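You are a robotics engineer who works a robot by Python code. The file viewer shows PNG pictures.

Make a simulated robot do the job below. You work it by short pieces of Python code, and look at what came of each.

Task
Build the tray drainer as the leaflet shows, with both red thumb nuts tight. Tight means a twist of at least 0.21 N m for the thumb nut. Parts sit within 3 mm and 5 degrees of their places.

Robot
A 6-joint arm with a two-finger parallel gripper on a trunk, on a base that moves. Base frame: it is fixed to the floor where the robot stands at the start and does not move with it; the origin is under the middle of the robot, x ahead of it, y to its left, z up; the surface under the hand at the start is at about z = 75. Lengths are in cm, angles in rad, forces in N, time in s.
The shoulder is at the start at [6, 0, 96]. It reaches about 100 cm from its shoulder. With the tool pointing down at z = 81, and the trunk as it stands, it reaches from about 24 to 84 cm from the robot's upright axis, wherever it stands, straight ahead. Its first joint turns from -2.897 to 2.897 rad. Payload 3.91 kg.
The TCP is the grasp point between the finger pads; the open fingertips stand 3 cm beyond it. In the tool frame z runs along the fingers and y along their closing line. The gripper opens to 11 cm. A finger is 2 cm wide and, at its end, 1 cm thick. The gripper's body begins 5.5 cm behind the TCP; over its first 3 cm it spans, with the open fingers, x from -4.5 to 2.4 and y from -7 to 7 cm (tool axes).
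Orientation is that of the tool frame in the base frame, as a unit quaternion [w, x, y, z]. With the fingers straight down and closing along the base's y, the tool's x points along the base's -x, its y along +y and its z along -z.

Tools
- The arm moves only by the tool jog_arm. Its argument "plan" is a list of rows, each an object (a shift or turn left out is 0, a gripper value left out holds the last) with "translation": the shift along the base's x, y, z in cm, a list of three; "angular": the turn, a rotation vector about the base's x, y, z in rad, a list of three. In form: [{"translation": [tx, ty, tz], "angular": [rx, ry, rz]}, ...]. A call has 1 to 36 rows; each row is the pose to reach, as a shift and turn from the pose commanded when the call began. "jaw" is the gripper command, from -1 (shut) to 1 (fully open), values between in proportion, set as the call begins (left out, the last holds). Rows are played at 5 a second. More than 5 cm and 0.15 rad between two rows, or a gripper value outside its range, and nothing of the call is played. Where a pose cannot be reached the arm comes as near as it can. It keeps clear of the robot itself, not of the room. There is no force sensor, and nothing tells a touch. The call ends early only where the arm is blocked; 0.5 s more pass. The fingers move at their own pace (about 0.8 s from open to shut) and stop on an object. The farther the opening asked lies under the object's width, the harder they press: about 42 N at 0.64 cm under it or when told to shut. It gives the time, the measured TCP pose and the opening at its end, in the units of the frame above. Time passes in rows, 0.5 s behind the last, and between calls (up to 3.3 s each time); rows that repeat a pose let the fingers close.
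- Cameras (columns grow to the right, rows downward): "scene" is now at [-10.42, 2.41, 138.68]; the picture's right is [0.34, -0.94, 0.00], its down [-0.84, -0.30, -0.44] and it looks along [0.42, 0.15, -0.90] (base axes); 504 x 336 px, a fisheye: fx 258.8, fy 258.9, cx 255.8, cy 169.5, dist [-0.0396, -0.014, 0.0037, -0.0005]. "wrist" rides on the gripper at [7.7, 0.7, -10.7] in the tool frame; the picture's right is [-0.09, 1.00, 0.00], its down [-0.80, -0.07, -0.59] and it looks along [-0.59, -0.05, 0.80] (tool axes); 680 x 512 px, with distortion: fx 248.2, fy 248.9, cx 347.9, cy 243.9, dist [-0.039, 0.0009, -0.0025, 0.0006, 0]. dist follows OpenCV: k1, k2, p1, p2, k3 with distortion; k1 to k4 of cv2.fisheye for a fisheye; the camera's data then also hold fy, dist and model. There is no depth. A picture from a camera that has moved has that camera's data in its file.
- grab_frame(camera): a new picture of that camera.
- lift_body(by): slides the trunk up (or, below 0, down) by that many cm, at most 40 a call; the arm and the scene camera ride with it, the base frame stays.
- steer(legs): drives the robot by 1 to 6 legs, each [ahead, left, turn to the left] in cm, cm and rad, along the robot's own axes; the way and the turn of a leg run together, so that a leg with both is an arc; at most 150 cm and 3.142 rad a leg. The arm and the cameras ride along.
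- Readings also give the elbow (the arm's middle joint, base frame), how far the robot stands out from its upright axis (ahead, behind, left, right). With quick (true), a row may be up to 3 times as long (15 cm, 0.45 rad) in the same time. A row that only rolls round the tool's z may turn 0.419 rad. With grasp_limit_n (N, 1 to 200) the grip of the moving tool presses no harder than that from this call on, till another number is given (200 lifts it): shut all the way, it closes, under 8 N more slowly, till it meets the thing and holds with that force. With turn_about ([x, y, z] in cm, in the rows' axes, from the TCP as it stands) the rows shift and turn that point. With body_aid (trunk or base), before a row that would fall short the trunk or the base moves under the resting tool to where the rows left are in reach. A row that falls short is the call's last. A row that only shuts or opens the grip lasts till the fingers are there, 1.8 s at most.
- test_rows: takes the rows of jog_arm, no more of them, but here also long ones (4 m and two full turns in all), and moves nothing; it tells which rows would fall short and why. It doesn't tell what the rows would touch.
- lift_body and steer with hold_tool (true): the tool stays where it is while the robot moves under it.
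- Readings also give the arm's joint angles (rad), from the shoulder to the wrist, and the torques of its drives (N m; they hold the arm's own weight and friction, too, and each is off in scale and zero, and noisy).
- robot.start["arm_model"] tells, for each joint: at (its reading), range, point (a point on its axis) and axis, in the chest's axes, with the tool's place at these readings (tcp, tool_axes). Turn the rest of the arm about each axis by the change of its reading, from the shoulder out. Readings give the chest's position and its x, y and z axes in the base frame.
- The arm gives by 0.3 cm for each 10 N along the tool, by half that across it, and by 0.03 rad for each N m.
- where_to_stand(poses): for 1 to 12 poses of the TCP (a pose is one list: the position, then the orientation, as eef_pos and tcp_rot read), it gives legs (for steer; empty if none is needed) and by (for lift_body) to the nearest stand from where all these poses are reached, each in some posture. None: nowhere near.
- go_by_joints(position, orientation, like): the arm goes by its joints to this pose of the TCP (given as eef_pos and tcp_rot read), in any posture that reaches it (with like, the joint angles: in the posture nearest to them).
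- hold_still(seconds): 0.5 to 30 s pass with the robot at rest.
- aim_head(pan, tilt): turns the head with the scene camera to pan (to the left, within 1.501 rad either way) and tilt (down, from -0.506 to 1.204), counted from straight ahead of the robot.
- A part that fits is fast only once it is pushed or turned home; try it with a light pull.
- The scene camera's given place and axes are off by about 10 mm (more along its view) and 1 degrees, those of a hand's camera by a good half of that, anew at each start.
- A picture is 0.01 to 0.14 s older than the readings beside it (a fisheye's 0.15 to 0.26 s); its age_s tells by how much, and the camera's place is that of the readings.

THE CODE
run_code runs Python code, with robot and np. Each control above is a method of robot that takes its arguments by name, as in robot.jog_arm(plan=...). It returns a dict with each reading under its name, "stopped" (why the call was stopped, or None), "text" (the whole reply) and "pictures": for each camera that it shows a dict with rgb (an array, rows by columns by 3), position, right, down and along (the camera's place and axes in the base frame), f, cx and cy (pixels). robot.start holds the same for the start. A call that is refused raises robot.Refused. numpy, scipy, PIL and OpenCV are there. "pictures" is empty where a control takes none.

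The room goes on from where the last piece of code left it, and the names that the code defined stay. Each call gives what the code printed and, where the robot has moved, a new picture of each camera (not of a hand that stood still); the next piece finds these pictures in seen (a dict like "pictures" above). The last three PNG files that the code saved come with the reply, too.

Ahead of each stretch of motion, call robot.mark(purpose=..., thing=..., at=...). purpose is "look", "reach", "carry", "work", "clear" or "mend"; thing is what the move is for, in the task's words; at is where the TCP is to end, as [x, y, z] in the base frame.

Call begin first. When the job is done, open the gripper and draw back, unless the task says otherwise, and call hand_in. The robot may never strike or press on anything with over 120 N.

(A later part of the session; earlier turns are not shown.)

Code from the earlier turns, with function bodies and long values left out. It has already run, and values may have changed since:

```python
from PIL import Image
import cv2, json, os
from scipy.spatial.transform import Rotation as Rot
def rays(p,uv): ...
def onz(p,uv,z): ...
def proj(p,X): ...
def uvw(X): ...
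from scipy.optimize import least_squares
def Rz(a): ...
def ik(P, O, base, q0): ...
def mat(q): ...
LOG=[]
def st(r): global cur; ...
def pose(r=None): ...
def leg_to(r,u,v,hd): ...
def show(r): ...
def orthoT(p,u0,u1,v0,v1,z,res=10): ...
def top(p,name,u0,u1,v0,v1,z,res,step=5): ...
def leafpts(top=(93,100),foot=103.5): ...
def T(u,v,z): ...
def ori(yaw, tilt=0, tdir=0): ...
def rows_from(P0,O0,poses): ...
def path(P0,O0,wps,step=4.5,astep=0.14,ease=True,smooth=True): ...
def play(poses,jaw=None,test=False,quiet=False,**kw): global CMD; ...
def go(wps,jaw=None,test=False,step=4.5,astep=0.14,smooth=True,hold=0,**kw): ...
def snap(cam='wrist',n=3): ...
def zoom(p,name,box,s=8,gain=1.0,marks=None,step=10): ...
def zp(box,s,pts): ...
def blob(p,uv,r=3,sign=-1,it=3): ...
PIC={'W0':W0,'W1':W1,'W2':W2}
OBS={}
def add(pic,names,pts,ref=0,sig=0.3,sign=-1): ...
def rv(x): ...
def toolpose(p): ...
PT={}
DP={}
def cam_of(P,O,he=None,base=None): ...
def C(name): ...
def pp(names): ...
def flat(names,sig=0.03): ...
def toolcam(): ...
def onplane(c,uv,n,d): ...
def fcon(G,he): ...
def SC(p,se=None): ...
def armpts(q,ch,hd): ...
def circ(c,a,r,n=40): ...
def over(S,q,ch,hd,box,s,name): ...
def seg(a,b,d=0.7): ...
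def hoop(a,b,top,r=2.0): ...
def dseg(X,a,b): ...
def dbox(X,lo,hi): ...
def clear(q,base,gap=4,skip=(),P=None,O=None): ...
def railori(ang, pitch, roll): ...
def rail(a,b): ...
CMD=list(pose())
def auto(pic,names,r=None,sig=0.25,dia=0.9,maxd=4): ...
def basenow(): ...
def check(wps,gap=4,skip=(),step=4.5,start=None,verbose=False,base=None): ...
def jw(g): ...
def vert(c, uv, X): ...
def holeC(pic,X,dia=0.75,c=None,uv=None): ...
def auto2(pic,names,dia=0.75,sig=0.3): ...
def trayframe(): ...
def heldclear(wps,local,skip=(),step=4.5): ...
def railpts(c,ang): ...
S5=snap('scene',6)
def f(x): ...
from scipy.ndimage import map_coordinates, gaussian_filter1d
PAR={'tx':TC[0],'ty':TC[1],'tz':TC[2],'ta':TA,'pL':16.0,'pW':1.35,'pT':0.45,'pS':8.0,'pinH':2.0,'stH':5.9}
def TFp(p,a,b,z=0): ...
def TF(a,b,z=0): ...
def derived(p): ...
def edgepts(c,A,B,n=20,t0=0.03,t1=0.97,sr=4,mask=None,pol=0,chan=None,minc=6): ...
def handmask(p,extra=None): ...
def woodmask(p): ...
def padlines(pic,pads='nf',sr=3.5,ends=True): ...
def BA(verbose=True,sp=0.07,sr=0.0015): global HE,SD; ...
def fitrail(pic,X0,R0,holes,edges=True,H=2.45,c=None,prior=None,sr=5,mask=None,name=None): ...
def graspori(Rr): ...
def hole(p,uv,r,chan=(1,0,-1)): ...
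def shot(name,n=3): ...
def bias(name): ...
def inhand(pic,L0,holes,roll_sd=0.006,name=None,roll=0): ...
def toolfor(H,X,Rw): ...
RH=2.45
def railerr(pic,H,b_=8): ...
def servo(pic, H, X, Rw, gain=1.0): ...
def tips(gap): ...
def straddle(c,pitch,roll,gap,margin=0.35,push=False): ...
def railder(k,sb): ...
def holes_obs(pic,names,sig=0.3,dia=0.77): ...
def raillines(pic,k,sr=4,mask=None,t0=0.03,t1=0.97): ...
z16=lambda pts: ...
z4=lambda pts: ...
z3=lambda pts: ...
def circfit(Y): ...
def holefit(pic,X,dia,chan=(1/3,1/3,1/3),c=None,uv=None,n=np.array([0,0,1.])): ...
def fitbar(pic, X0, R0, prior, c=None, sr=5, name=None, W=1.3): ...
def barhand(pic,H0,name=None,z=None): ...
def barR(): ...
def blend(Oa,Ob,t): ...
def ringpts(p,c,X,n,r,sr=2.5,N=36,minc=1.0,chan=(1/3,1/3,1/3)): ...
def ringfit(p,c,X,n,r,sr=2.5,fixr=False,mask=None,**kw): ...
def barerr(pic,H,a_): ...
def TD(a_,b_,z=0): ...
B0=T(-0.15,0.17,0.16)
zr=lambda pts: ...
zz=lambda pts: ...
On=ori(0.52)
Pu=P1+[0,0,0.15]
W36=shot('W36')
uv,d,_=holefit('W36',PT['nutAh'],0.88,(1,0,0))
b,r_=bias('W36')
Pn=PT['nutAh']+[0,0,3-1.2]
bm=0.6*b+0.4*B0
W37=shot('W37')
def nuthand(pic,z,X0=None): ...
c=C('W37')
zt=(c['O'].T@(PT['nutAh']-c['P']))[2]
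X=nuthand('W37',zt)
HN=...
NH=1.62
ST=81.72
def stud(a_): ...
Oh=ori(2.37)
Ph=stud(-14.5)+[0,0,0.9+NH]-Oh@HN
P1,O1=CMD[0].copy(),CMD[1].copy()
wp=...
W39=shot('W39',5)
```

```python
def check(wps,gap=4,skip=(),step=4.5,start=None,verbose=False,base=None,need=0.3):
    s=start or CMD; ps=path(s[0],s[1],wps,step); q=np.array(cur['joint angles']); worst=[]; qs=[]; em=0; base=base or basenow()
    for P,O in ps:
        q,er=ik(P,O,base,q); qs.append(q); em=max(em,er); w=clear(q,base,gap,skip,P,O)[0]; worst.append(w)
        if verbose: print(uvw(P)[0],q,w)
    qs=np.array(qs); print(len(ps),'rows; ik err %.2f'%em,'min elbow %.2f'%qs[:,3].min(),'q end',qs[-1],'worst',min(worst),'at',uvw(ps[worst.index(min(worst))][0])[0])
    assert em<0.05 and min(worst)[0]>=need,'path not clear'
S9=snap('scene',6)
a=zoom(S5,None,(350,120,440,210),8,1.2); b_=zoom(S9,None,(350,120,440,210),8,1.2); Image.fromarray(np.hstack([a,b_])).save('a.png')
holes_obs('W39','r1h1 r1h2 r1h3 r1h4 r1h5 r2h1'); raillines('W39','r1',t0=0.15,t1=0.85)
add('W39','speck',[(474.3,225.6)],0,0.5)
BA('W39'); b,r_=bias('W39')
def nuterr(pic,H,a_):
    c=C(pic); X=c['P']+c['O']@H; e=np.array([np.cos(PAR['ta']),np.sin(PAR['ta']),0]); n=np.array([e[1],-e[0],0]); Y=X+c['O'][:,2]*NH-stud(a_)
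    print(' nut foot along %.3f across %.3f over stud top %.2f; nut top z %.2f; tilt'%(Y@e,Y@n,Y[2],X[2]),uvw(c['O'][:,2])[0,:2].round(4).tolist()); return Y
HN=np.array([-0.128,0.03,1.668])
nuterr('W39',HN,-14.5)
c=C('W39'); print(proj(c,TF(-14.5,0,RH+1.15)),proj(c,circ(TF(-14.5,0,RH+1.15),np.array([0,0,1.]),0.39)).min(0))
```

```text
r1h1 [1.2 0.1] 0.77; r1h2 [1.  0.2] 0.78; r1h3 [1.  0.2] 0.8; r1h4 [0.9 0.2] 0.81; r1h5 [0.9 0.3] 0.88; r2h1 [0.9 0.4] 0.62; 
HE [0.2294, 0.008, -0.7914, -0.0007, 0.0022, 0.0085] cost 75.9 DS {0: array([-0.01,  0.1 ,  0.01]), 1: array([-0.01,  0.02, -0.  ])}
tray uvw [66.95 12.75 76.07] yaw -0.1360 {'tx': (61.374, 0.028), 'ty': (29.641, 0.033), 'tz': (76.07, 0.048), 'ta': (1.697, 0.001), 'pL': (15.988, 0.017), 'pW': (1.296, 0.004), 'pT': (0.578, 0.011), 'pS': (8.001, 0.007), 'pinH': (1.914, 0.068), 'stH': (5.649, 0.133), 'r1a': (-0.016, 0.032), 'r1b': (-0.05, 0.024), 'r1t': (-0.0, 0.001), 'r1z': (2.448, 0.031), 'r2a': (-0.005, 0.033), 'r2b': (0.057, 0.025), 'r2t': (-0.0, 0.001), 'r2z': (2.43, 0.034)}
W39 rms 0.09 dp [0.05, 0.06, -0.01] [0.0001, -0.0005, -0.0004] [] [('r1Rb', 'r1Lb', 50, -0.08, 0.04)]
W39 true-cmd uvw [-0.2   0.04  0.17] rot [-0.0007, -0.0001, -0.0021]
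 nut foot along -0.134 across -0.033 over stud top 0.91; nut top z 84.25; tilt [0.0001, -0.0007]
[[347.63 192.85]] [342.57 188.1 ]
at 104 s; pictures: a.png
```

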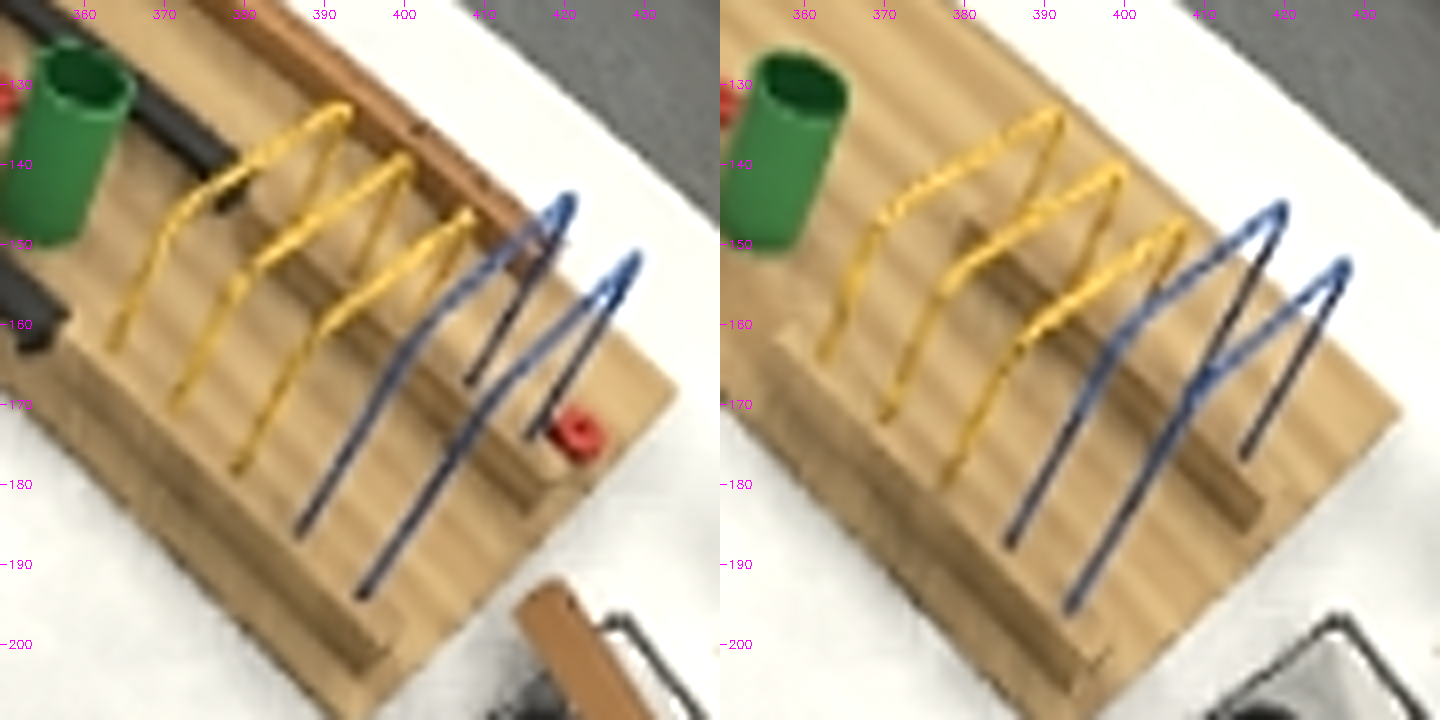

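```python
P1,O1=CMD[0].copy(),CMD[1].copy()
go([(P1+TD(0.08,0.02,-0.5),O1,0.5),(P1+TD(0.08,0.02,-1.4),O1,0.35)])
W40=shot('W40'); holes_obs('W40','r1h1 r1h2 r1h3 r1h4'); BA('W40'); b,_=bias('W40'); nuterr('W40',HN,-14.5); nuthand('W40',HN[2],HN)
```

```text
t 105.6 stopped None TCP uvw [65.05 -1.64 84.5 ] rot(err from down, table axes) [2.368, -0.002, -0.001] gap 2.8
   q [0.757, 0.963, 0.0, 1.333, 0.0, 0.841, -2.878] tau [-0.17, -23.32, -0.06, -4.84, -0.42, -0.07, -0.06] base [13.29 30.06] 0.509 chest z 104.09
   meas-cmd uvw [-0.23  0.13  0.15]
r1h1 [-0.6  0. ] 0.76; r1h2 [-0.5  0.2] 0.78; r1h3 [-0.5  0.3] 0.79; r1h4 [-0.6  0.3] 0.82; 
HE [0.2275, 0.0077, -0.7899, -0.0008, 0.0022, 0.0085] cost 76.2 DS {0: array([-0.01,  0.1 ,  0.01]), 1: array([-0.01,  0.02, -0.  ])}
tray uvw [66.96 12.75 76.07] yaw -0.1359 {'tx': (61.375, 0.027), 'ty': (29.643, 0.033), 'tz': (76.07, 0.048), 'ta': (1.697, 0.001), 'pL': (15.987, 0.017), 'pW': (1.296, 0.004), 'pT': (0.578, 0.011), 'pS': (8.001, 0.007), 'pinH': (1.913, 0.068), 'stH': (5.648, 0.133), 'r1a': (-0.015, 0.032), 'r1b': (-0.049, 0.024), 'r1t': (-0.0, 0.001), 'r1z': (2.449, 0.031), 'r2a': (-0.005, 0.033), 'r2b': (0.058, 0.025), 'r2t': (-0.0, 0.001), 'r2z': (2.431, 0.034)}
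W40 rms 0.05 dp [-0.02, -0.01, -0.03] [-0.0003, 0.0001, -0.0001] [] []
W40 true-cmd uvw [-0.22  0.06  0.1 ] rot [-0.0007, -0.0014, -0.0028]
 nut foot along -0.038 across -0.030 over stud top -0.56; nut top z 82.78; tilt [0.0014, -0.0007]
W40 nut hole in tool [-0.127, 0.038, 1.668] dia 0.89 rim [-0.154, 0.03, 1.668] r 1.48
at 106 s; pictures: scene, wrist
```

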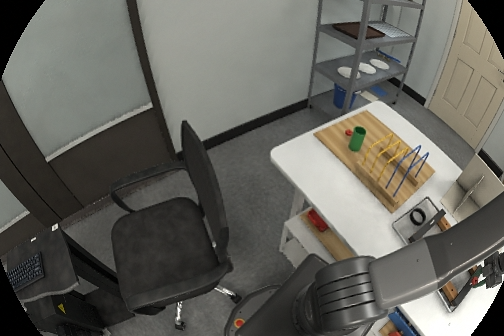

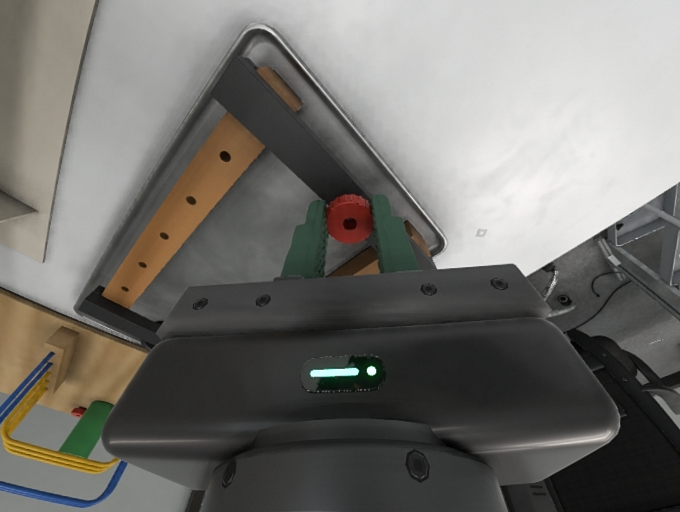

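```python
P1,O1=CMD[0].copy(),CMD[1].copy()
go([(P1+TD(0.02,0.02,-0.85),O1,0.3)])
W41=shot('W41'); holes_obs('W41','r1h1 r1h2 r1h3 r1h4'); BA('W41'); b,_=bias('W41'); nuterr('W41',HN,-14.5); nuthand('W41',HN[2],HN)
zoom(W41,'a.png',(290,150,410,260),9,1.4)
```

```text
t 106.8 stopped None TCP uvw [65.21 -1.59 83.55] rot(err from down, table axes) [2.368, 0.002, -0.003] gap 2.8
   q [0.754, 0.977, 0.0, 1.337, -0.002, 0.824, -2.873] tau [-0.74, -23.06, 0.08, -5.11, -0.33, 0.17, -0.06] base [13.29 30.06] 0.509 chest z 104.09
   meas-cmd uvw [-0.1   0.17  0.05]
r1h1 [-0.6 -0.9] 0.76; r1h2 [-0.6 -0.8] 0.78; r1h3 [-0.5 -0.6] 0.78; r1h4 [-0.6 -0.7] 0.8; 
HE [0.2244, 0.0064, -0.7868, -0.0008, 0.0022, 0.0084] cost 76.7 DS {0: array([-0.  ,  0.1 ,  0.01]), 1: array([-0.01,  0.02, -0.  ])}
tray uvw [66.96 12.75 76.07] yaw -0.1358 {'tx': (61.379, 0.027), 'ty': (29.645, 0.032), 'tz': (76.066, 0.048), 'ta': (1.697, 0.001), 'pL': (15.988, 0.017), 'pW': (1.296, 0.004), 'pT': (0.578, 0.011), 'pS': (8.001, 0.007), 'pinH': (1.914, 0.068), 'stH': (5.649, 0.133), 'r1a': (-0.016, 0.031), 'r1b': (-0.048, 0.024), 'r1t': (-0.0, 0.001), 'r1z': (2.449, 0.031), 'r2a': (-0.006, 0.032), 'r2b': (0.059, 0.025), 'r2t': (-0.0, 0.001), 'r2z': (2.43, 0.034)}
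W41 rms 0.06 dp [-0.05, 0.0, 0.01] [0.0002, 0.0001, 0.0003] [] []
W41 true-cmd uvw [-0.18  0.14  0.13] rot [-0.0023, -0.0002, -0.002]
 nut foot along 0.062 across 0.012 over stud top -1.38; nut top z 81.96; tilt [0.0002, -0.0023]
W41 nut hole in tool [-0.136, 0.037, 1.668] dia 0.87 rim [-0.131, 0.025, 1.668] r 1.49
at 107 s; pictures: scene, wrist, a.png
```

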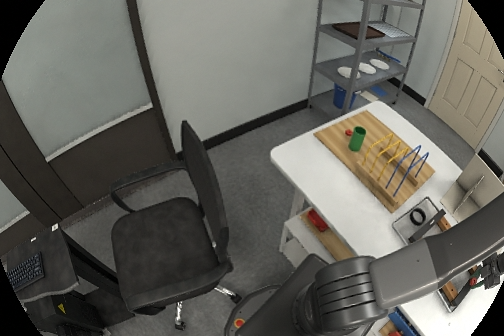

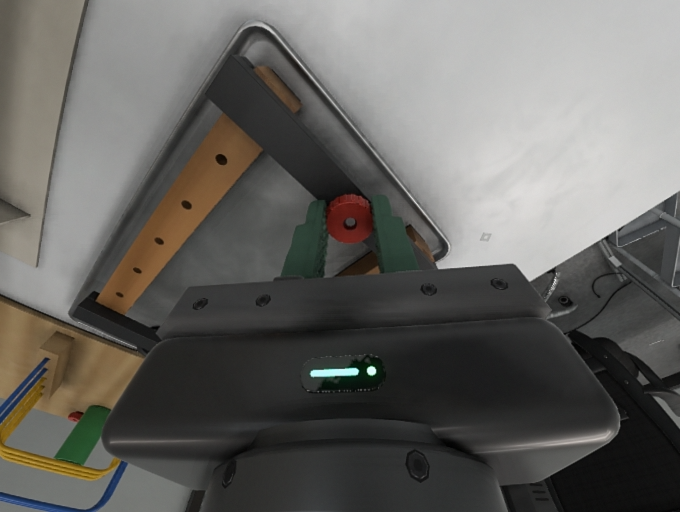

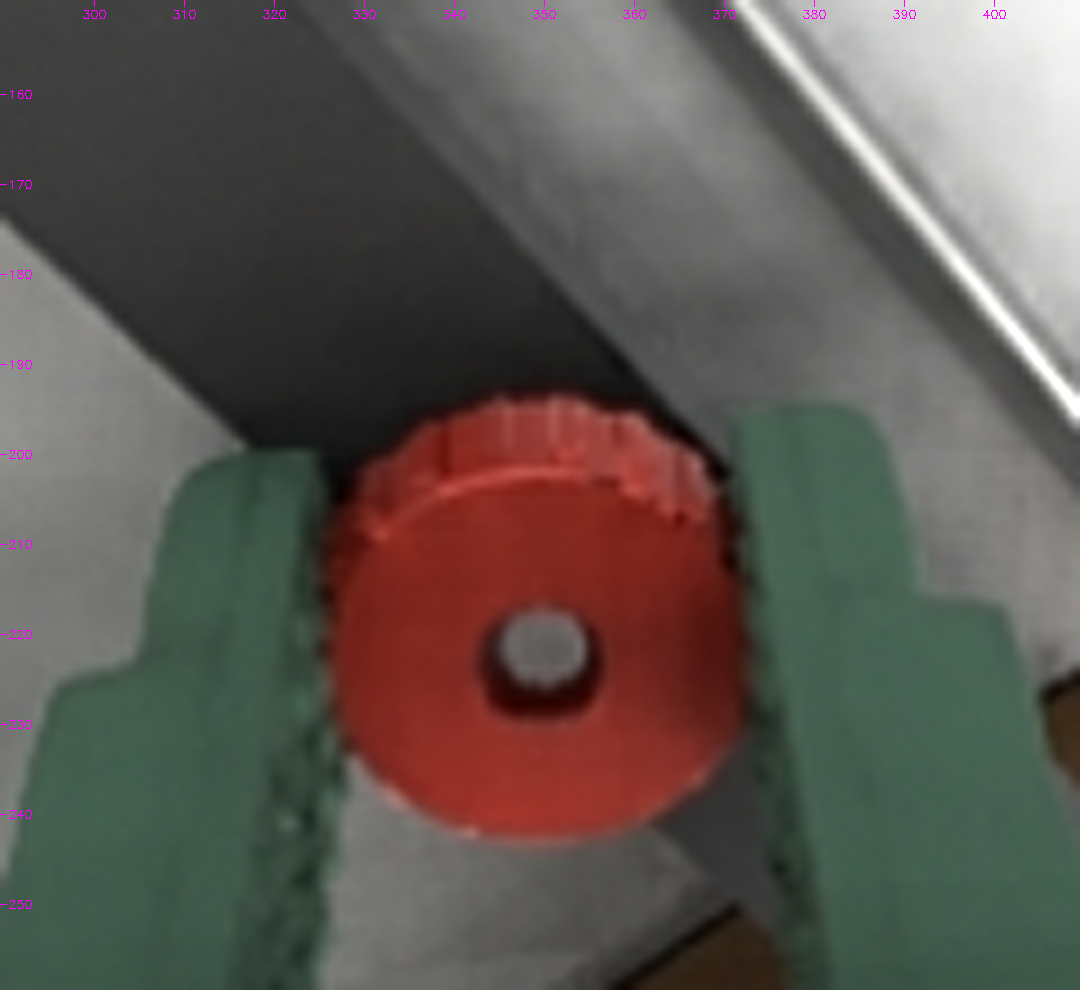

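```python
P1,O1=CMD[0].copy(),CMD[1].copy()
go([(P1+TD(-0.02,0,-0.62),O1,0.31)])
W42=shot('W42'); holes_obs('W42','r1h1 r1h2 r1h3 r1h4'); BA('W42'); b,_=bias('W42'); nuterr('W42',HN,-14.5); nuthand('W42',HN[2],HN)
zoom(W42,'a.png',(290,150,410,260),9,1.4)
```

```text
t 107.7 stopped None TCP uvw [65.03 -1.63 83.37] rot(err from down, table axes) [2.368, 0.001, -0.002] gap 2.8
   q [0.756, 0.984, 0.0, 1.332, -0.002, 0.822, -2.875] tau [-0.29, -16.84, 0.15, -3.67, -0.23, -0.43, -0.05] base [13.29 30.06] 0.509 chest z 104.12
   meas-cmd uvw [-0.28  0.15  0.49]
r1h1 [-0.4  0.9] 0.77; r1h2 [-0.2  0.7] 0.77; r1h3 [-0.2  0.6] 0.79; r1h4 [-0.1  0.5] 0.79; 
HE [0.2257, 0.0095, -0.7877, -0.0007, 0.0022, 0.0084] cost 77.1 DS {0: array([-0.01,  0.1 ,  0.01]), 1: array([-0.01,  0.02, -0.  ])}
tray uvw [66.96 12.75 76.07] yaw -0.1359 {'tx': (61.376, 0.026), 'ty': (29.646, 0.032), 'tz': (76.068, 0.048), 'ta': (1.697, 0.001), 'pL': (15.987, 0.017), 'pW': (1.296, 0.004), 'pT': (0.578, 0.011), 'pS': (8.001, 0.007), 'pinH': (1.913, 0.068), 'stH': (5.648, 0.133), 'r1a': (-0.013, 0.031), 'r1b': (-0.048, 0.024), 'r1t': (-0.0, 0.001), 'r1z': (2.449, 0.031), 'r2a': (-0.004, 0.032), 'r2b': (0.059, 0.024), 'r2t': (-0.0, 0.001), 'r2z': (2.43, 0.034)}
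W42 rms 0.05 dp [0.02, -0.05, -0.01] [-0.0, 0.0, -0.0002] [] []
W42 true-cmd uvw [-0.18  0.14  0.55] rot [-0.0015, -0.0009, -0.0025]
 nut foot along 0.045 across 0.008 over stud top -1.58; nut top z 81.76; tilt [0.0009, -0.0015]
W42 nut hole in tool [-0.137, 0.04, 1.668] dia 0.93 rim [-0.119, 0.031, 1.668] r 1.49
at 108 s; pictures: scene, wrist, a.png
```

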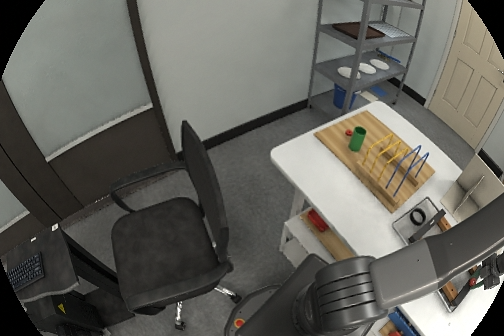

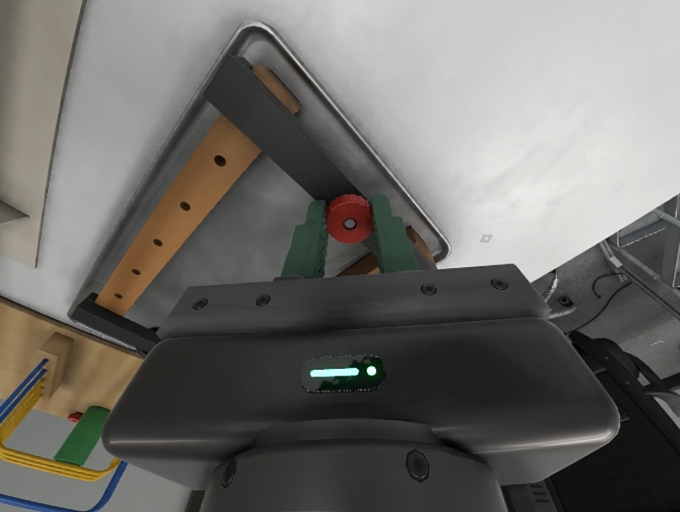

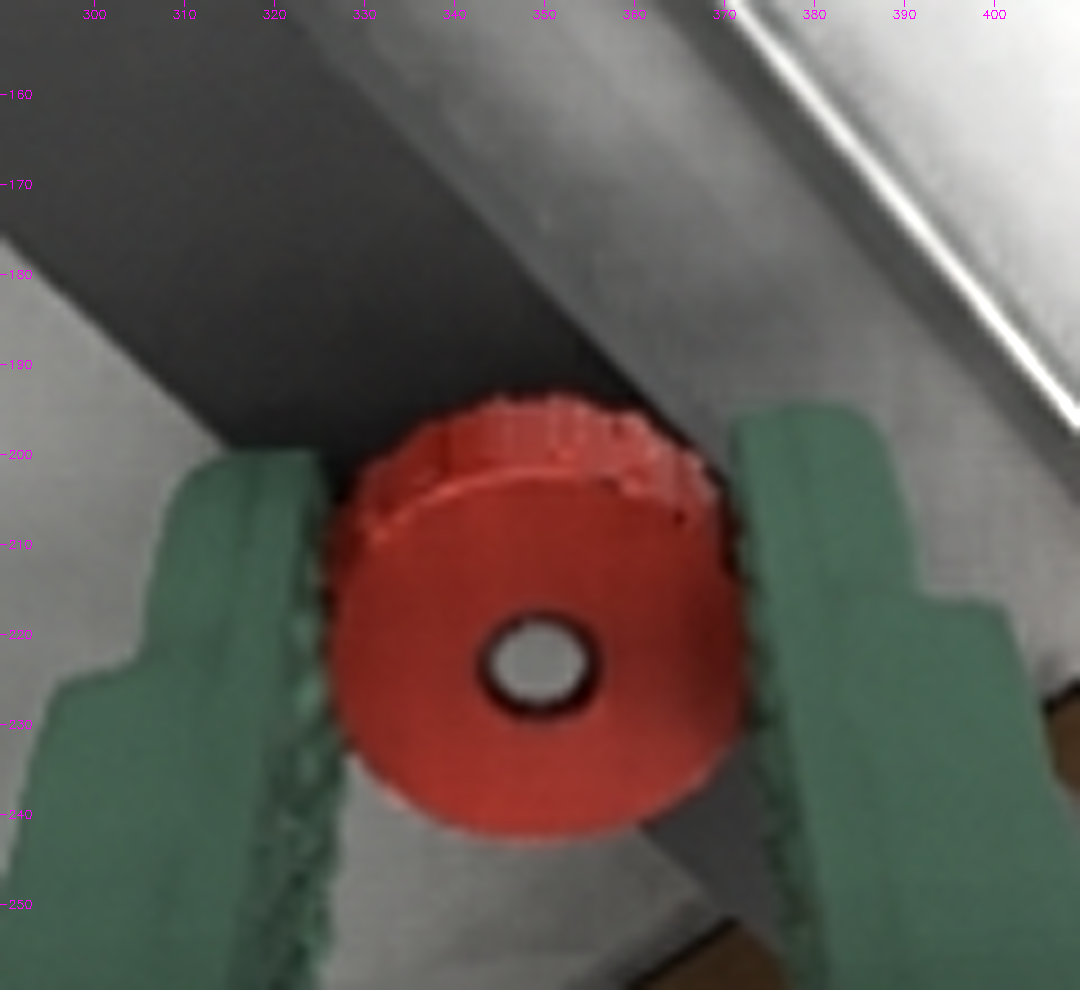

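```python
def roll(total,dz=0.0,about=None,dP=np.zeros(3),step=0.41,jaw=None,pre=0,dz0=0.0,**kw):
    # turn about the upright (total<0: clockwise from above)
    global CMD
    n=int(np.ceil(abs(total)/step)); P0,O0=CMD[0].copy(),CMD[1].copy(); ab=np.zeros(3) if about is None else np.r_[about[:2],0]
    rows=[]
    for t in [0]*pre+list(np.arange(1,n+1)/n):
        d=ab-Rz(total*t)@ab+dP*t+[0,0,dz*t+dz0]; rows.append({'translation':[float(x) for x in d],'angular':[0,0,float(total*t)]})
    if jaw is not None: kw['jaw']=float(jaw)
    try: r=robot.jog_arm(plan=rows,**kw)
    except robot.Refused as e:
        print('refused:',e); r=robot.jog_arm(plan=rows,quick=True,**kw)
    st(r); LOG.append(r); CMD=[P0+d,Rz(total)@O0]
    if r['stopped']: print('STOPPED',r['text'])
    show(r); print('   meas-cmd uvw',uvw(pose()[0]-CMD[0])[0],'yaw lag %.4f'%Rot.from_matrix(pose()[1]@CMD[1].T).as_rotvec()[2]); return r
robot.mark(purpose="work", thing="first red thumb nut", at=CMD[0].round(1).tolist())
roll(-5.7,dz=-0.12,dz0=0.18,about=CMD[1]@np.array([-0.135,0.035,0]),grasp_limit_n=16)
W43=shot('W43'); nuterr('W43',HN,-14.5); nuthand('W43',HN[2],HN)
a=zoom(W42,None,(305,180,395,260),8,1.4); b_=zoom(W43,None,(305,180,395,260),8,1.4); Image.fromarray(np.hstack([a,b_])).save('a.png')
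```

```text
t 110.9 stopped None TCP uvw [65.2  -1.64 83.2 ] rot(err from down, table axes) [2.96, 0.0, -0.002] gap 2.86
   q [0.754, 0.984, 0.0, 1.333, -0.002, 0.822, 2.817] tau [0.28, -20.56, 0.04, -4.44, -0.49, -0.3, -0.09] base [13.29 30.06] 0.509 chest z 104.01
   meas-cmd uvw [-0.12  0.06  0.26] yaw lag 0.0066
 nut foot along 0.007 across 0.035 over stud top -1.72; nut top z 81.62; tilt [-0.0009, -0.002]
W43 nut hole in tool [-0.181, 0.018, 1.668] dia 0.92 rim [-0.145, 0.021, 1.668] r 1.49
at 111 s; pictures: scene, wrist, a.png
```

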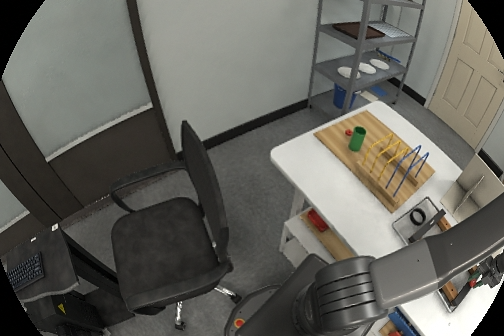

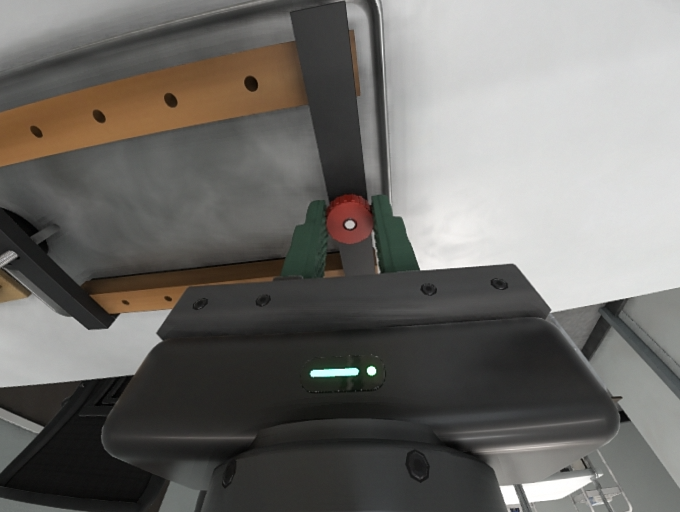

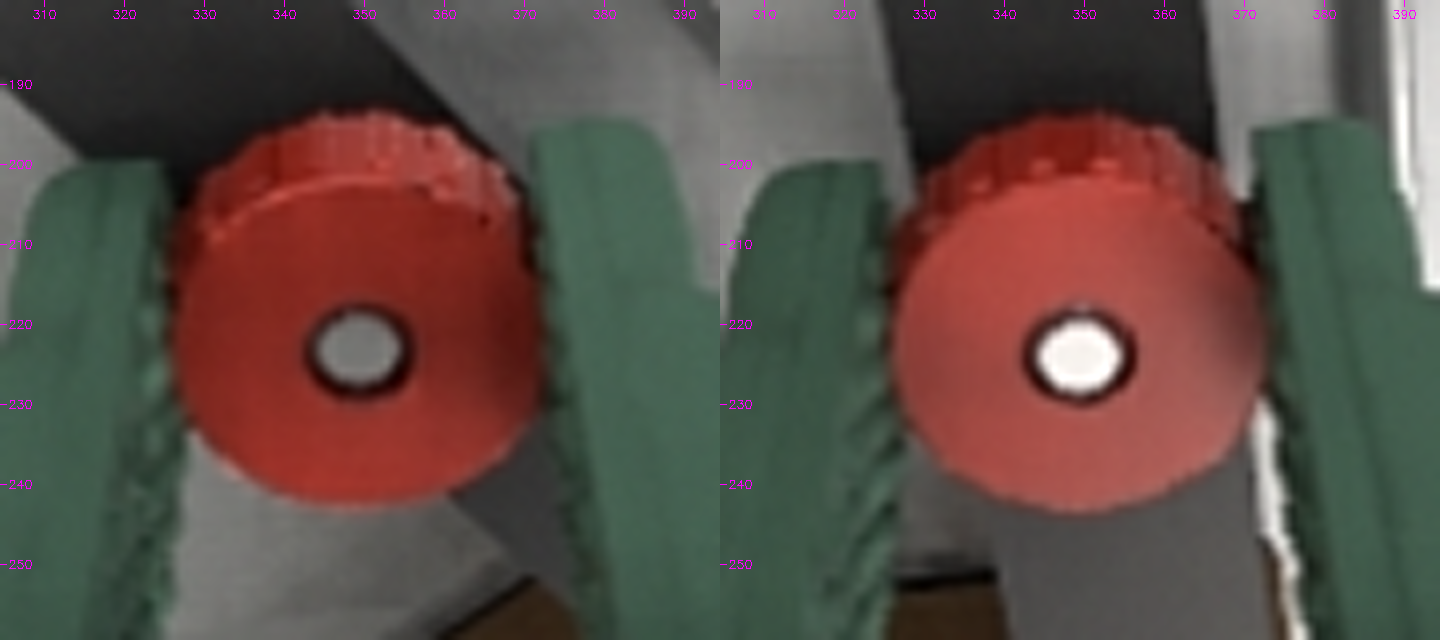

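```python
def nutdepth(pic):
    # stud tip over the nut's face, from the parallax between the tip's disc and the nut's rim
    p=PIC[pic]; tc=toolcam(); tc['rgb']=p['rgb']; n=np.array([0,0,-1.]); z=p.get('nz',HN[2])
    r=p['rgb'].astype(np.float32); red=(r[...,0]-r[...,1])/(r.sum(2)+30)
    X=np.array([p.get('nx',-0.13),0.02,z])
    for it in range(3):
        Y=circ(X,n,1.47,72); U=proj(tc,Y); u0=proj(tc,X)[0]; pts=[]
        for y,u in zip(Y,U):
            d=(y-X)/1.47
            if d[0]>-0.35: continue
            nn=(u-u0)/np.linalg.norm(u-u0); s=np.arange(-6,6.01,0.25); pr=map_coordinates(r[...,0]-r[...,1],[u[1]+s*nn[1],u[0]+s*nn[0]],order=1)
            g=-gaussian_filter1d(pr,3,order=1); k=g[4:-4].argmax()+4; w=g[k-4:k+5].clip(0); pts.append(u+nn*(w@s[k-4:k+5])/w.sum())
        Z=onplane(tc,pts,n,-z)[:,:2]; s=least_squares(lambda x: np.linalg.norm(Z-x,axis=1)-1.47,X[:2],loss='soft_l1',f_scale=0.02); X[:2]=s.x
    u0=proj(tc,X)[0]; ys,xs=np.mgrid[int(u0[1])-10:int(u0[1])+14,int(u0[0])-10:int(u0[0])+11]; g=r[ys,xs,1:].mean(2); ins=np.hypot(xs-u0[0],ys-u0[1]-1)<9
    top_=np.median(g[np.hypot(xs-u0[0],ys-u0[1]-1)<2.5]); w=(np.abs(g-top_)<0.22*top_)&ins&(red[ys,xs]<0.06)
    gg=np.clip(g/top_,0,1)*cv2.dilate(w.astype(np.uint8),np.ones((3,3),np.uint8))*(red[ys,xs]<0.15)
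    uv=np.array([(gg*xs).sum(),(gg*ys).sum()])/gg.sum(); d=rays(tc,[uv])[0]; o=tc['position']; t=(X[0]-o[0])/d[0]
    print(pic,'nut centre',X.round(3).tolist(),'tip px',uv.round(2),'tip over face %.3f'%(z-(o+t*d)[2])); return X
for k in ('W41','W42','W43'): nutdepth(k)
holes_obs('W43','r1h1 r1h2 r1h3 r1h4 r2h4'); raillines('W43','r1',t0=0.15,t1=0.7); BA('W43'); b,_=bias('W43'); nuterr('W43',HN,-14.5);
```

```text
W41 nut centre [-0.162, 0.033, 1.668] tip px [349.85 223.68] tip over face -0.026
W42 nut centre [-0.157, 0.035, 1.668] tip px [349.33 223.17] tip over face -0.084
W43 nut centre [-0.178, 0.014, 1.668] tip px [349.44 224.09] tip over face -0.008
r1h1 [ 0.5 -0.6] 0.76; r1h2 [ 0.8 -0.5] 0.76; r1h3 [ 1.1 -0.5] 0.78; r1h4 [ 1.3 -0.4] 0.77; r2h4 [ 0.4 -0.4] 0.75; 
HE [0.2214, 0.0076, -0.7889, -0.0008, 0.0024, 0.0084] cost 78.7 DS {0: array([-0.  ,  0.1 ,  0.01]), 1: array([-0.01,  0.02, -0.  ])}
tray uvw [66.96 12.75 76.06] yaw -0.1359 {'tx': (61.378, 0.026), 'ty': (29.645, 0.032), 'tz': (76.064, 0.048), 'ta': (1.697, 0.001), 'pL': (15.988, 0.017), 'pW': (1.296, 0.004), 'pT': (0.578, 0.011), 'pS': (8.001, 0.007), 'pinH': (1.914, 0.068), 'stH': (5.65, 0.133), 'r1a': (-0.012, 0.031), 'r1b': (-0.048, 0.024), 'r1t': (-0.0, 0.001), 'r1z': (2.444, 0.031), 'r2a': (-0.002, 0.032), 'r2b': (0.059, 0.024), 'r2t': (-0.0, 0.001), 'r2z': (2.433, 0.033)}
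W43 rms 0.07 dp [-0.02, 0.01, 0.07] [0.0002, -0.0006, -0.0007] [] [('r1Ra', 'r1La', 50, 0.07, 0.05), ('r1Rb', 'r1Lb', 49, -0.1, 0.06)]
W43 true-cmd uvw [-0.17  0.11  0.42] rot [-0.0019, 0.0002, 0.007]
 nut foot along 0.021 across 0.018 over stud top -1.65; nut top z 81.69; tilt [-0.0002, -0.0019]
at 111 s; pictures: none, as the robot has not moved
```

```python
def visible_holes(pic):
    c=C(pic); m=handmask(PIC[pic]); out=[]
    for k in ('r1','r2'):
        for i in range(1,6):
            X=PT[k+'h%d'%i]; u=proj(c,X)[0]
            if np.isfinite(u).all() and 14<u[0]<666 and 14<u[1]<500 and not m[int(u[1])-4:int(u[1])+5,int(u[0])-5:int(u[0])+6].any() and np.linalg.norm(X-c['position'])<33: out.append(k+'h%d'%i)
    return out
def locate(pic,names=None,quiet=False):
    # pose of one picture against the fixed tray model
    names=names or visible_holes(pic); p=PIC[pic]; P,O=toolpose(p); DP.pop(pic,None)
    for it in range(2):
        c=C(pic); ob=[]
        for n_ in names:
            try:
                uv,d,_=holefit(pic,PT[n_],0.77,(1,0,-1),c=c)
                if abs(d-0.78)<0.1: ob.append((n_,uv))
            except Exception as e: pass
        def f(x):
            c=cam_of(P+x[:3],rv(x[3:])@O)
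            return np.r_[((proj(c,[PT[n_] for n_,_ in ob])-np.array([u for _,u in ob]))/0.2).ravel() if ob else [],x[:3]/0.08,x[3:]/0.0018]
        s=least_squares(f,np.zeros(6),loss='soft_l1'); DP[pic]=s.x
    if not quiet: print(pic,'located by',len(ob),'holes, rms %.2f'%(0.2*np.sqrt((s.fun[:-6]**2).mean()) if ob else 0),'dp',s.x[:3].round(2))
    return C(pic)
NP=44
def nutstate(a_):
    global NP
    k='W%d'%NP; NP+=1; shot(k); c=locate(k); b,_=bias(k)
    # nut's face height: its hole lies on the stud's axis
    tc=c; best=None
    X=nutdepth_w(k,c,a_); return k,c,b,X
def nutdepth_w(pic,c,a_):
    p=PIC[pic]; r=p['rgb'].astype(np.float32); ch=r[...,0]-r[...,1]; S=stud(a_); X=np.r_[S[:2],NZ]; n=np.array([0,0,1.]); ax=-c['O'][:,0]
    for it in range(3):
        Y=circ(X,n,1.47,72); U=proj(c,Y); u0=proj(c,X)[0]; pts=[]
        for y,u in zip(Y,U):
            if (y-X)@ax/1.47<0.35: continue
            nn=(u-u0)/np.linalg.norm(u-u0); s=np.arange(-6,6.01,0.25); pr=map_coordinates(ch,[u[1]+s*nn[1],u[0]+s*nn[0]],order=1)
            g=-gaussian_filter1d(pr,3,order=1); k=g[4:-4].argmax()+4; w=g[k-4:k+5].clip(0); pts.append(u+nn*(w@s[k-4:k+5])/w.sum())
        Z=onz(c,pts,X[2])[:,:2]; s=least_squares(lambda x: np.linalg.norm(Z-x,axis=1)-1.47,X[:2],loss='soft_l1',f_scale=0.02); X[:2]=s.x
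    uvn=proj(c,X)[0]; zn=vert(c,uvn,S)
    ut=proj(c,S)[0]; ys,xs=np.mgrid[int(ut[1])-9:int(ut[1])+10,int(ut[0])-9:int(ut[0])+10]
    print(pic,'nut face z %.3f (miss %.2f)'%zn,' in tool',(c['O'].T@(np.r_[S[:2],zn[0]]-c['P'])).round(3).tolist()); return zn[0]
NZ=81.7
for k in ('W42','W43'): nutdepth_w(k,C(k),-14.5)
def regrip_turn(a_,back,fwd,nz,limit=16,pitch=0.125):
    tgt=np.r_[stud(a_)[:2],nz+1.8]-BN; d=tgt-CMD[0]
    roll(back,dz0=d[2],dP=np.r_[d[:2],0],jaw=jw(3.8),pre=2)
    roll(-fwd,dz=-pitch*fwd/2/np.pi,jaw=-1,pre=3,grasp_limit_n=limit)
BN=T(-0.18,0.12,0.13)
regrip_turn(-14.5,5.7,3.0,81.69)
k,c,b,NZ=nutstate(-14.5)
a=zoom(W43,None,(305,180,395,260),8,1.4); b_=zoom(PIC[k],None,(305,180,395,260),8,1.4); Image.fromarray(np.hstack([a,b_])).save('a.png')
```

```text
W42 nut face z 81.843 (miss 0.03)  in tool [-0.109, 0.07, 1.578]
W43 nut face z 81.741 (miss 0.04)  in tool [-0.145, 0.055, 1.613]
t 114.6 stopped None TCP uvw [64.9  -1.67 83.52] rot(err from down, table axes) [2.37, 0.005, -0.002] gap 3.73
   q [0.754, 0.981, 0.0, 1.335, -0.005, 0.827, -2.875] tau [-0.3, -22.68, 0.12, -4.76, -0.39, 0.13, -0.06] base [13.29 30.06] 0.509 chest z 104.01
   meas-cmd uvw [-0.28  0.06  0.16] yaw lag 0.0004
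t 118.1 stopped None TCP uvw [65.06 -1.66 83.44] rot(err from down, table axes) [-0.634, 0.001, 0.007] gap 2.87
   q [0.757, 0.981, 0.0, 1.335, 0.007, 0.826, 0.117] tau [2.11, -22.86, 0.35, -5.3, -0.87, -0.06, -0.04] base [13.29 30.06] 0.509 chest z 104.01
   meas-cmd uvw [-0.12  0.07  0.14] yaw lag -0.0038
W44 located by 5 holes, rms 0.06 dp [ 0.02  0.01 -0.03]
W44 true-cmd uvw [-0.17  0.13  0.12] rot [0.0061, 0.0014, -0.001]
W44 nut face z 81.572 (miss 0.06)  in tool [-0.01, -0.021, 1.845]
at 118 s; pictures: scene, wrist, a.png
```

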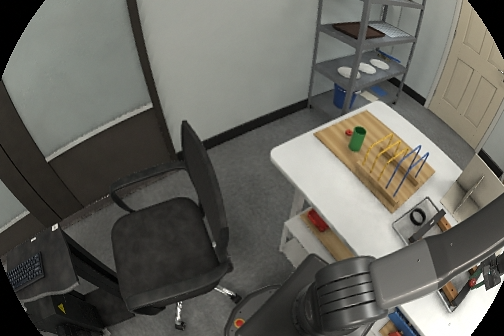

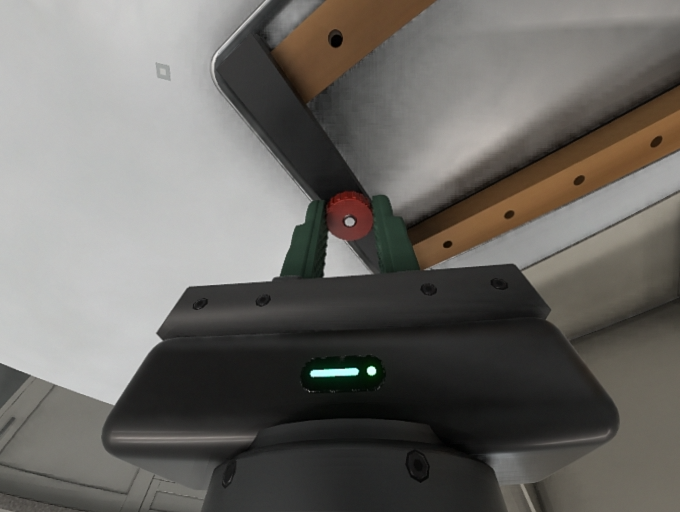

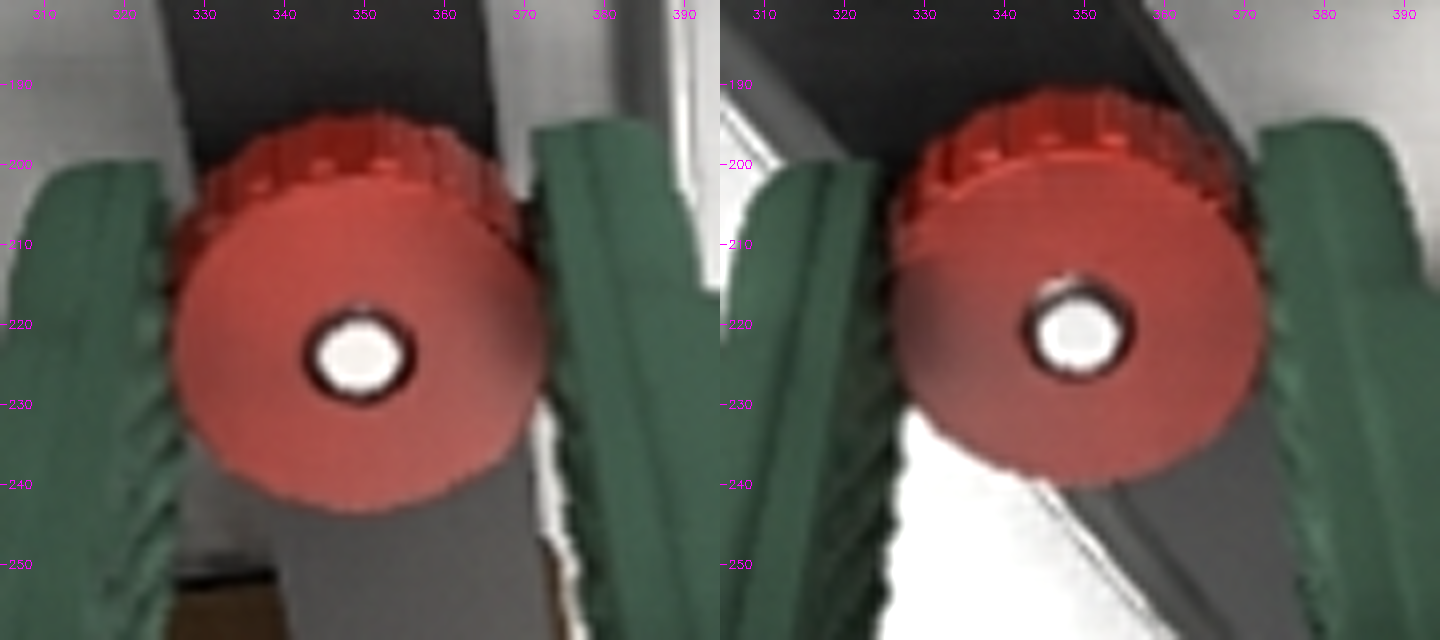

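```python
roll(-2.7,dz=-0.055)
k,c,b,NZ=nutstate(-14.5)
def tipover(k,z=1.8,x=0):
    PIC[k]['nz']=z; PIC[k]['nx']=x; nutdepth(k)
tipover('W44'); tipover(k)
a=zoom(W43,None,(305,180,395,260),8,1.4); b_=zoom(PIC[k],None,(305,180,395,260),8,1.4); Image.fromarray(np.hstack([a,b_])).save('a.png')
```

```text
t 119.9 stopped None TCP uvw [65.05 -1.65 83.39] rot(err from down, table axes) [2.956, -0.002, -0.0] gap 2.87
   q [0.756, 0.981, 0.0, 1.34, 0.0, 0.817, 2.817] tau [0.0, -23.37, 0.07, -5.53, -0.57, -0.13, -0.11] base [13.29 30.06] 0.509 chest z 104.01
   meas-cmd uvw [-0.13  0.09  0.14] yaw lag 0.0026
W45 located by 4 holes, rms 0.03 dp [-0.08  0.07  0.01]
W45 true-cmd uvw [-0.17  0.18  0.16] rot [-0.0013, -0.0016, 0.0042]
W45 nut face z 81.653 (miss 0.03)  in tool [0.003, 0.062, 1.75]
W44 nut centre [-0.005, 0.041, 1.8] tip px [349.25 221.44] tip over face 0.093
W45 nut centre [-0.022, 0.025, 1.8] tip px [349.19 221.73] tip over face 0.100
at 120 s; pictures: scene, wrist, a.png
```

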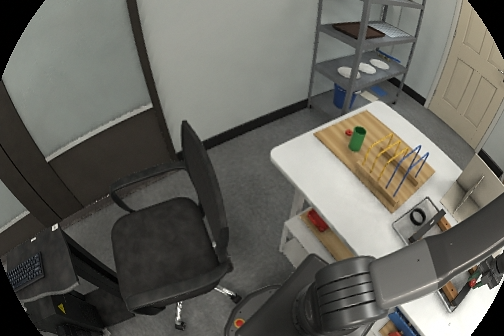

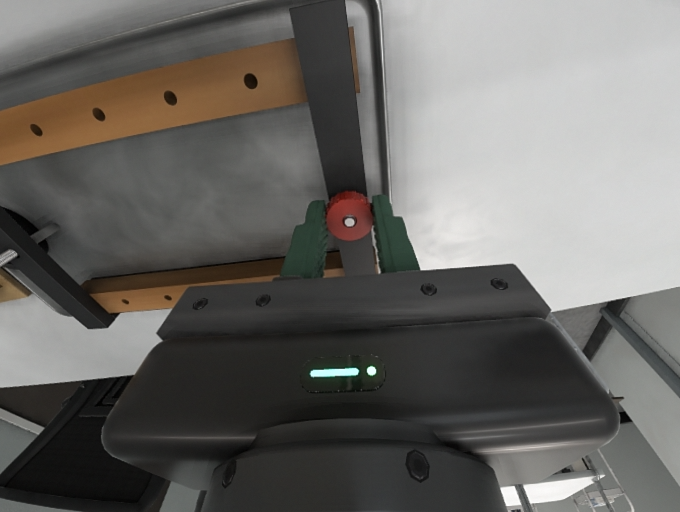

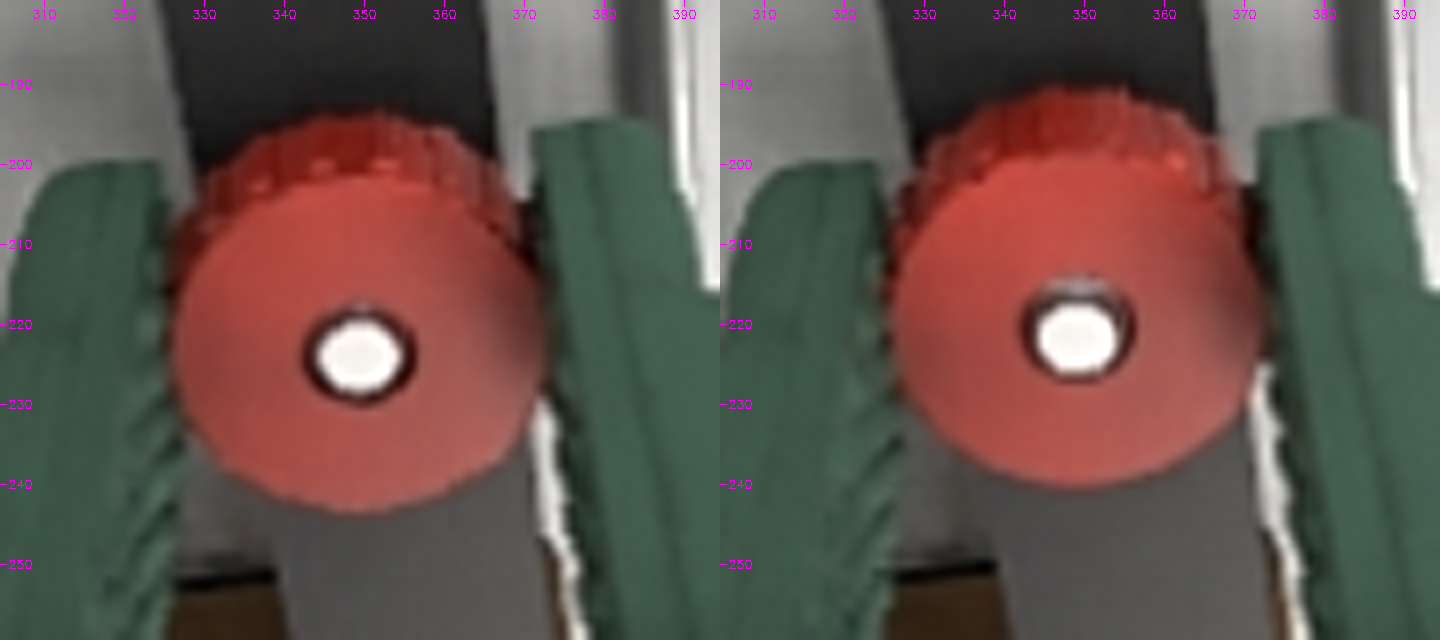

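```python
NZ=81.58
regrip_turn(-14.5,5.7,5.7,NZ)
k,c,b,_=nutstate(-14.5); tipover(k); NZ-=0.113
a=zoom(W43,None,(305,180,395,260),8,1.4); b_=zoom(PIC[k],None,(305,180,395,260),8,1.4); Image.fromarray(np.hstack([a,b_])).save('a.png')
```

```text
t 124.0 stopped None TCP uvw [64.88 -1.7  83.31] rot(err from down, table axes) [2.377, 0.003, -0.001] gap 3.78
   q [0.756, 0.984, 0.0, 1.335, -0.005, 0.822, -2.882] tau [-0.23, -22.95, 0.21, -4.9, -0.42, 0.04, -0.09] base [13.29 30.06] 0.509 chest z 104.01
   meas-cmd uvw [-0.29  0.04  0.06] yaw lag 0.0067
t 128.5 stopped None TCP uvw [65.22 -1.58 83.2 ] rot(err from down, table axes) [2.95, 0.001, 0.002] gap 2.91
   q [0.756, 0.986, 0.0, 1.333, 0.002, 0.822, 2.822] tau [1.77, -23.13, -0.22, -3.7, -0.79, 0.38, 0.0] base [13.3  30.06] 0.509 chest z 104.11
   meas-cmd uvw [0.05 0.15 0.06] yaw lag -0.0034
W46 located by 4 holes, rms 0.06 dp [-0.07 -0.05 -0.01]
W46 true-cmd uvw [-0.06  0.16  0.07] rot [0.0025, 0.0018, -0.0025]
W46 nut face z 81.480 (miss 0.04)  in tool [-0.104, 0.065, 1.73]
W46 nut centre [-0.166, 0.013, 1.8] tip px [349.51 224.89] tip over face 0.237
at 128 s; pictures: scene, wrist, a.png
```

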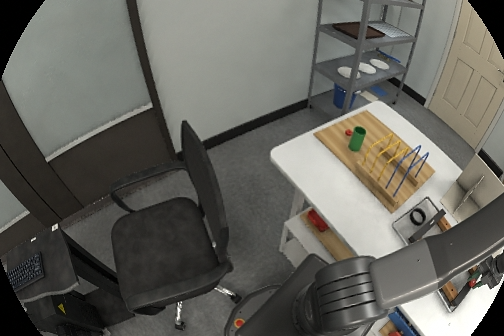

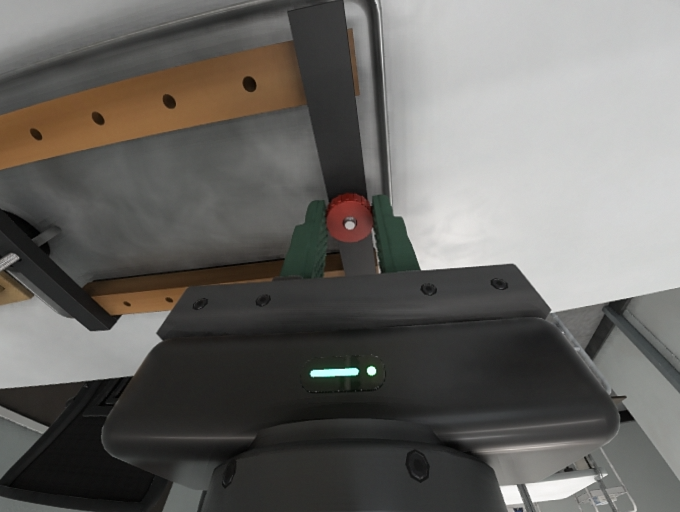

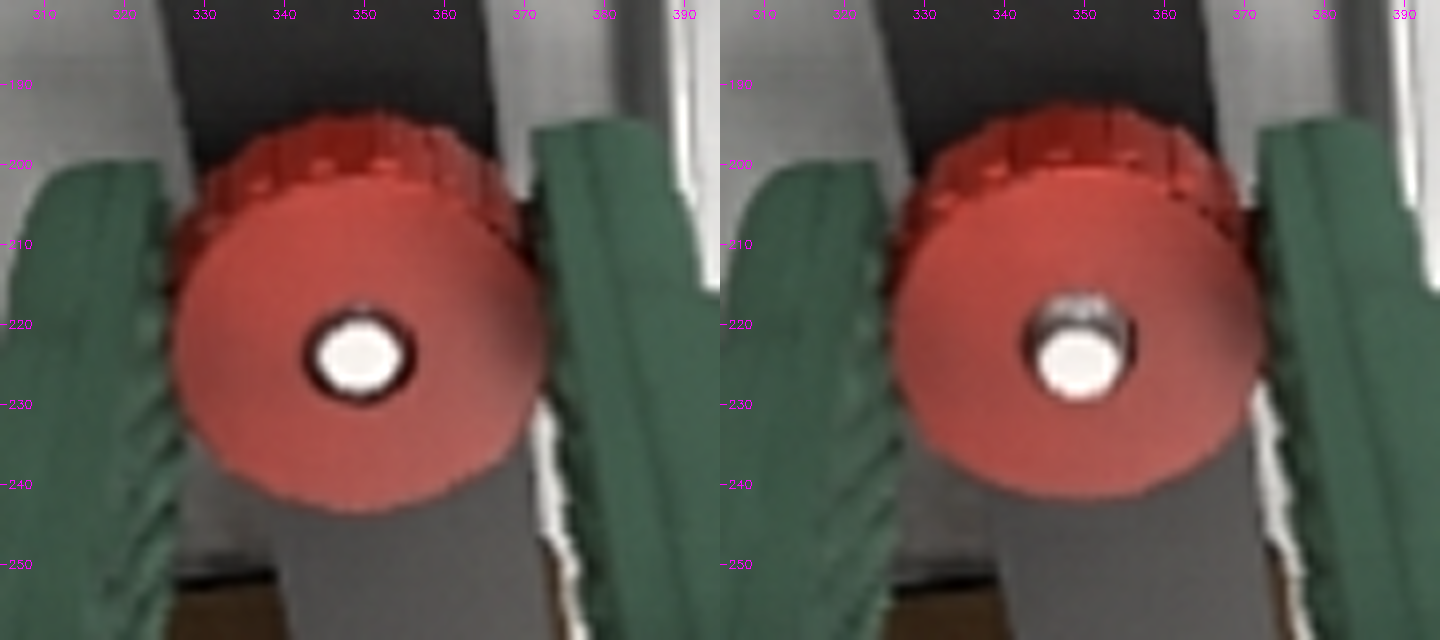

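```python
NZ=81.46
regrip_turn(-14.5,5.7,5.7,NZ,limit=8)
k,c,b,_=nutstate(-14.5); tipover(k)
a=zoom(PIC['W46'],None,(305,180,395,260),8,1.4); b_=zoom(PIC[k],None,(305,180,395,260),8,1.4); Image.fromarray(np.hstack([a,b_])).save('a.png')
```

```text
t 132.6 stopped None TCP uvw [65.   -1.62 83.22] rot(err from down, table axes) [2.376, 0.004, -0.003] gap 3.78
   q [0.754, 0.984, 0.0, 1.337, -0.005, 0.82, -2.88] tau [-1.04, -23.15, 0.04, -4.72, -0.54, 0.06, -0.01] base [13.29 30.06] 0.509 chest z 104.11
   meas-cmd uvw [-0.18  0.12  0.09] yaw lag 0.0062
t 137.5 stopped None TCP uvw [65.07 -1.65 83.12] rot(err from down, table axes) [2.952, 0.002, 0.002] gap 2.92
   q [0.757, 0.986, 0.0, 1.337, 0.003, 0.819, 2.819] tau [2.27, -23.2, -0.14, -4.92, -0.99, -0.26, -0.06] base [13.3  30.06] 0.509 chest z 104.11
   meas-cmd uvw [-0.1   0.09  0.1 ] yaw lag -0.0014
W47 located by 4 holes, rms 0.07 dp [-0.09  0.05  0.01]
W47 true-cmd uvw [-0.17  0.17  0.12] rot [0.0021, 0.0011, -0.001]
W47 nut face z 81.387 (miss 0.04)  in tool [-0.003, 0.053, 1.751]
W47 nut centre [-0.041, 0.007, 1.8] tip px [349.14 224.12] tip over face 0.346
at 137 s; pictures: scene, wrist, a.png
```

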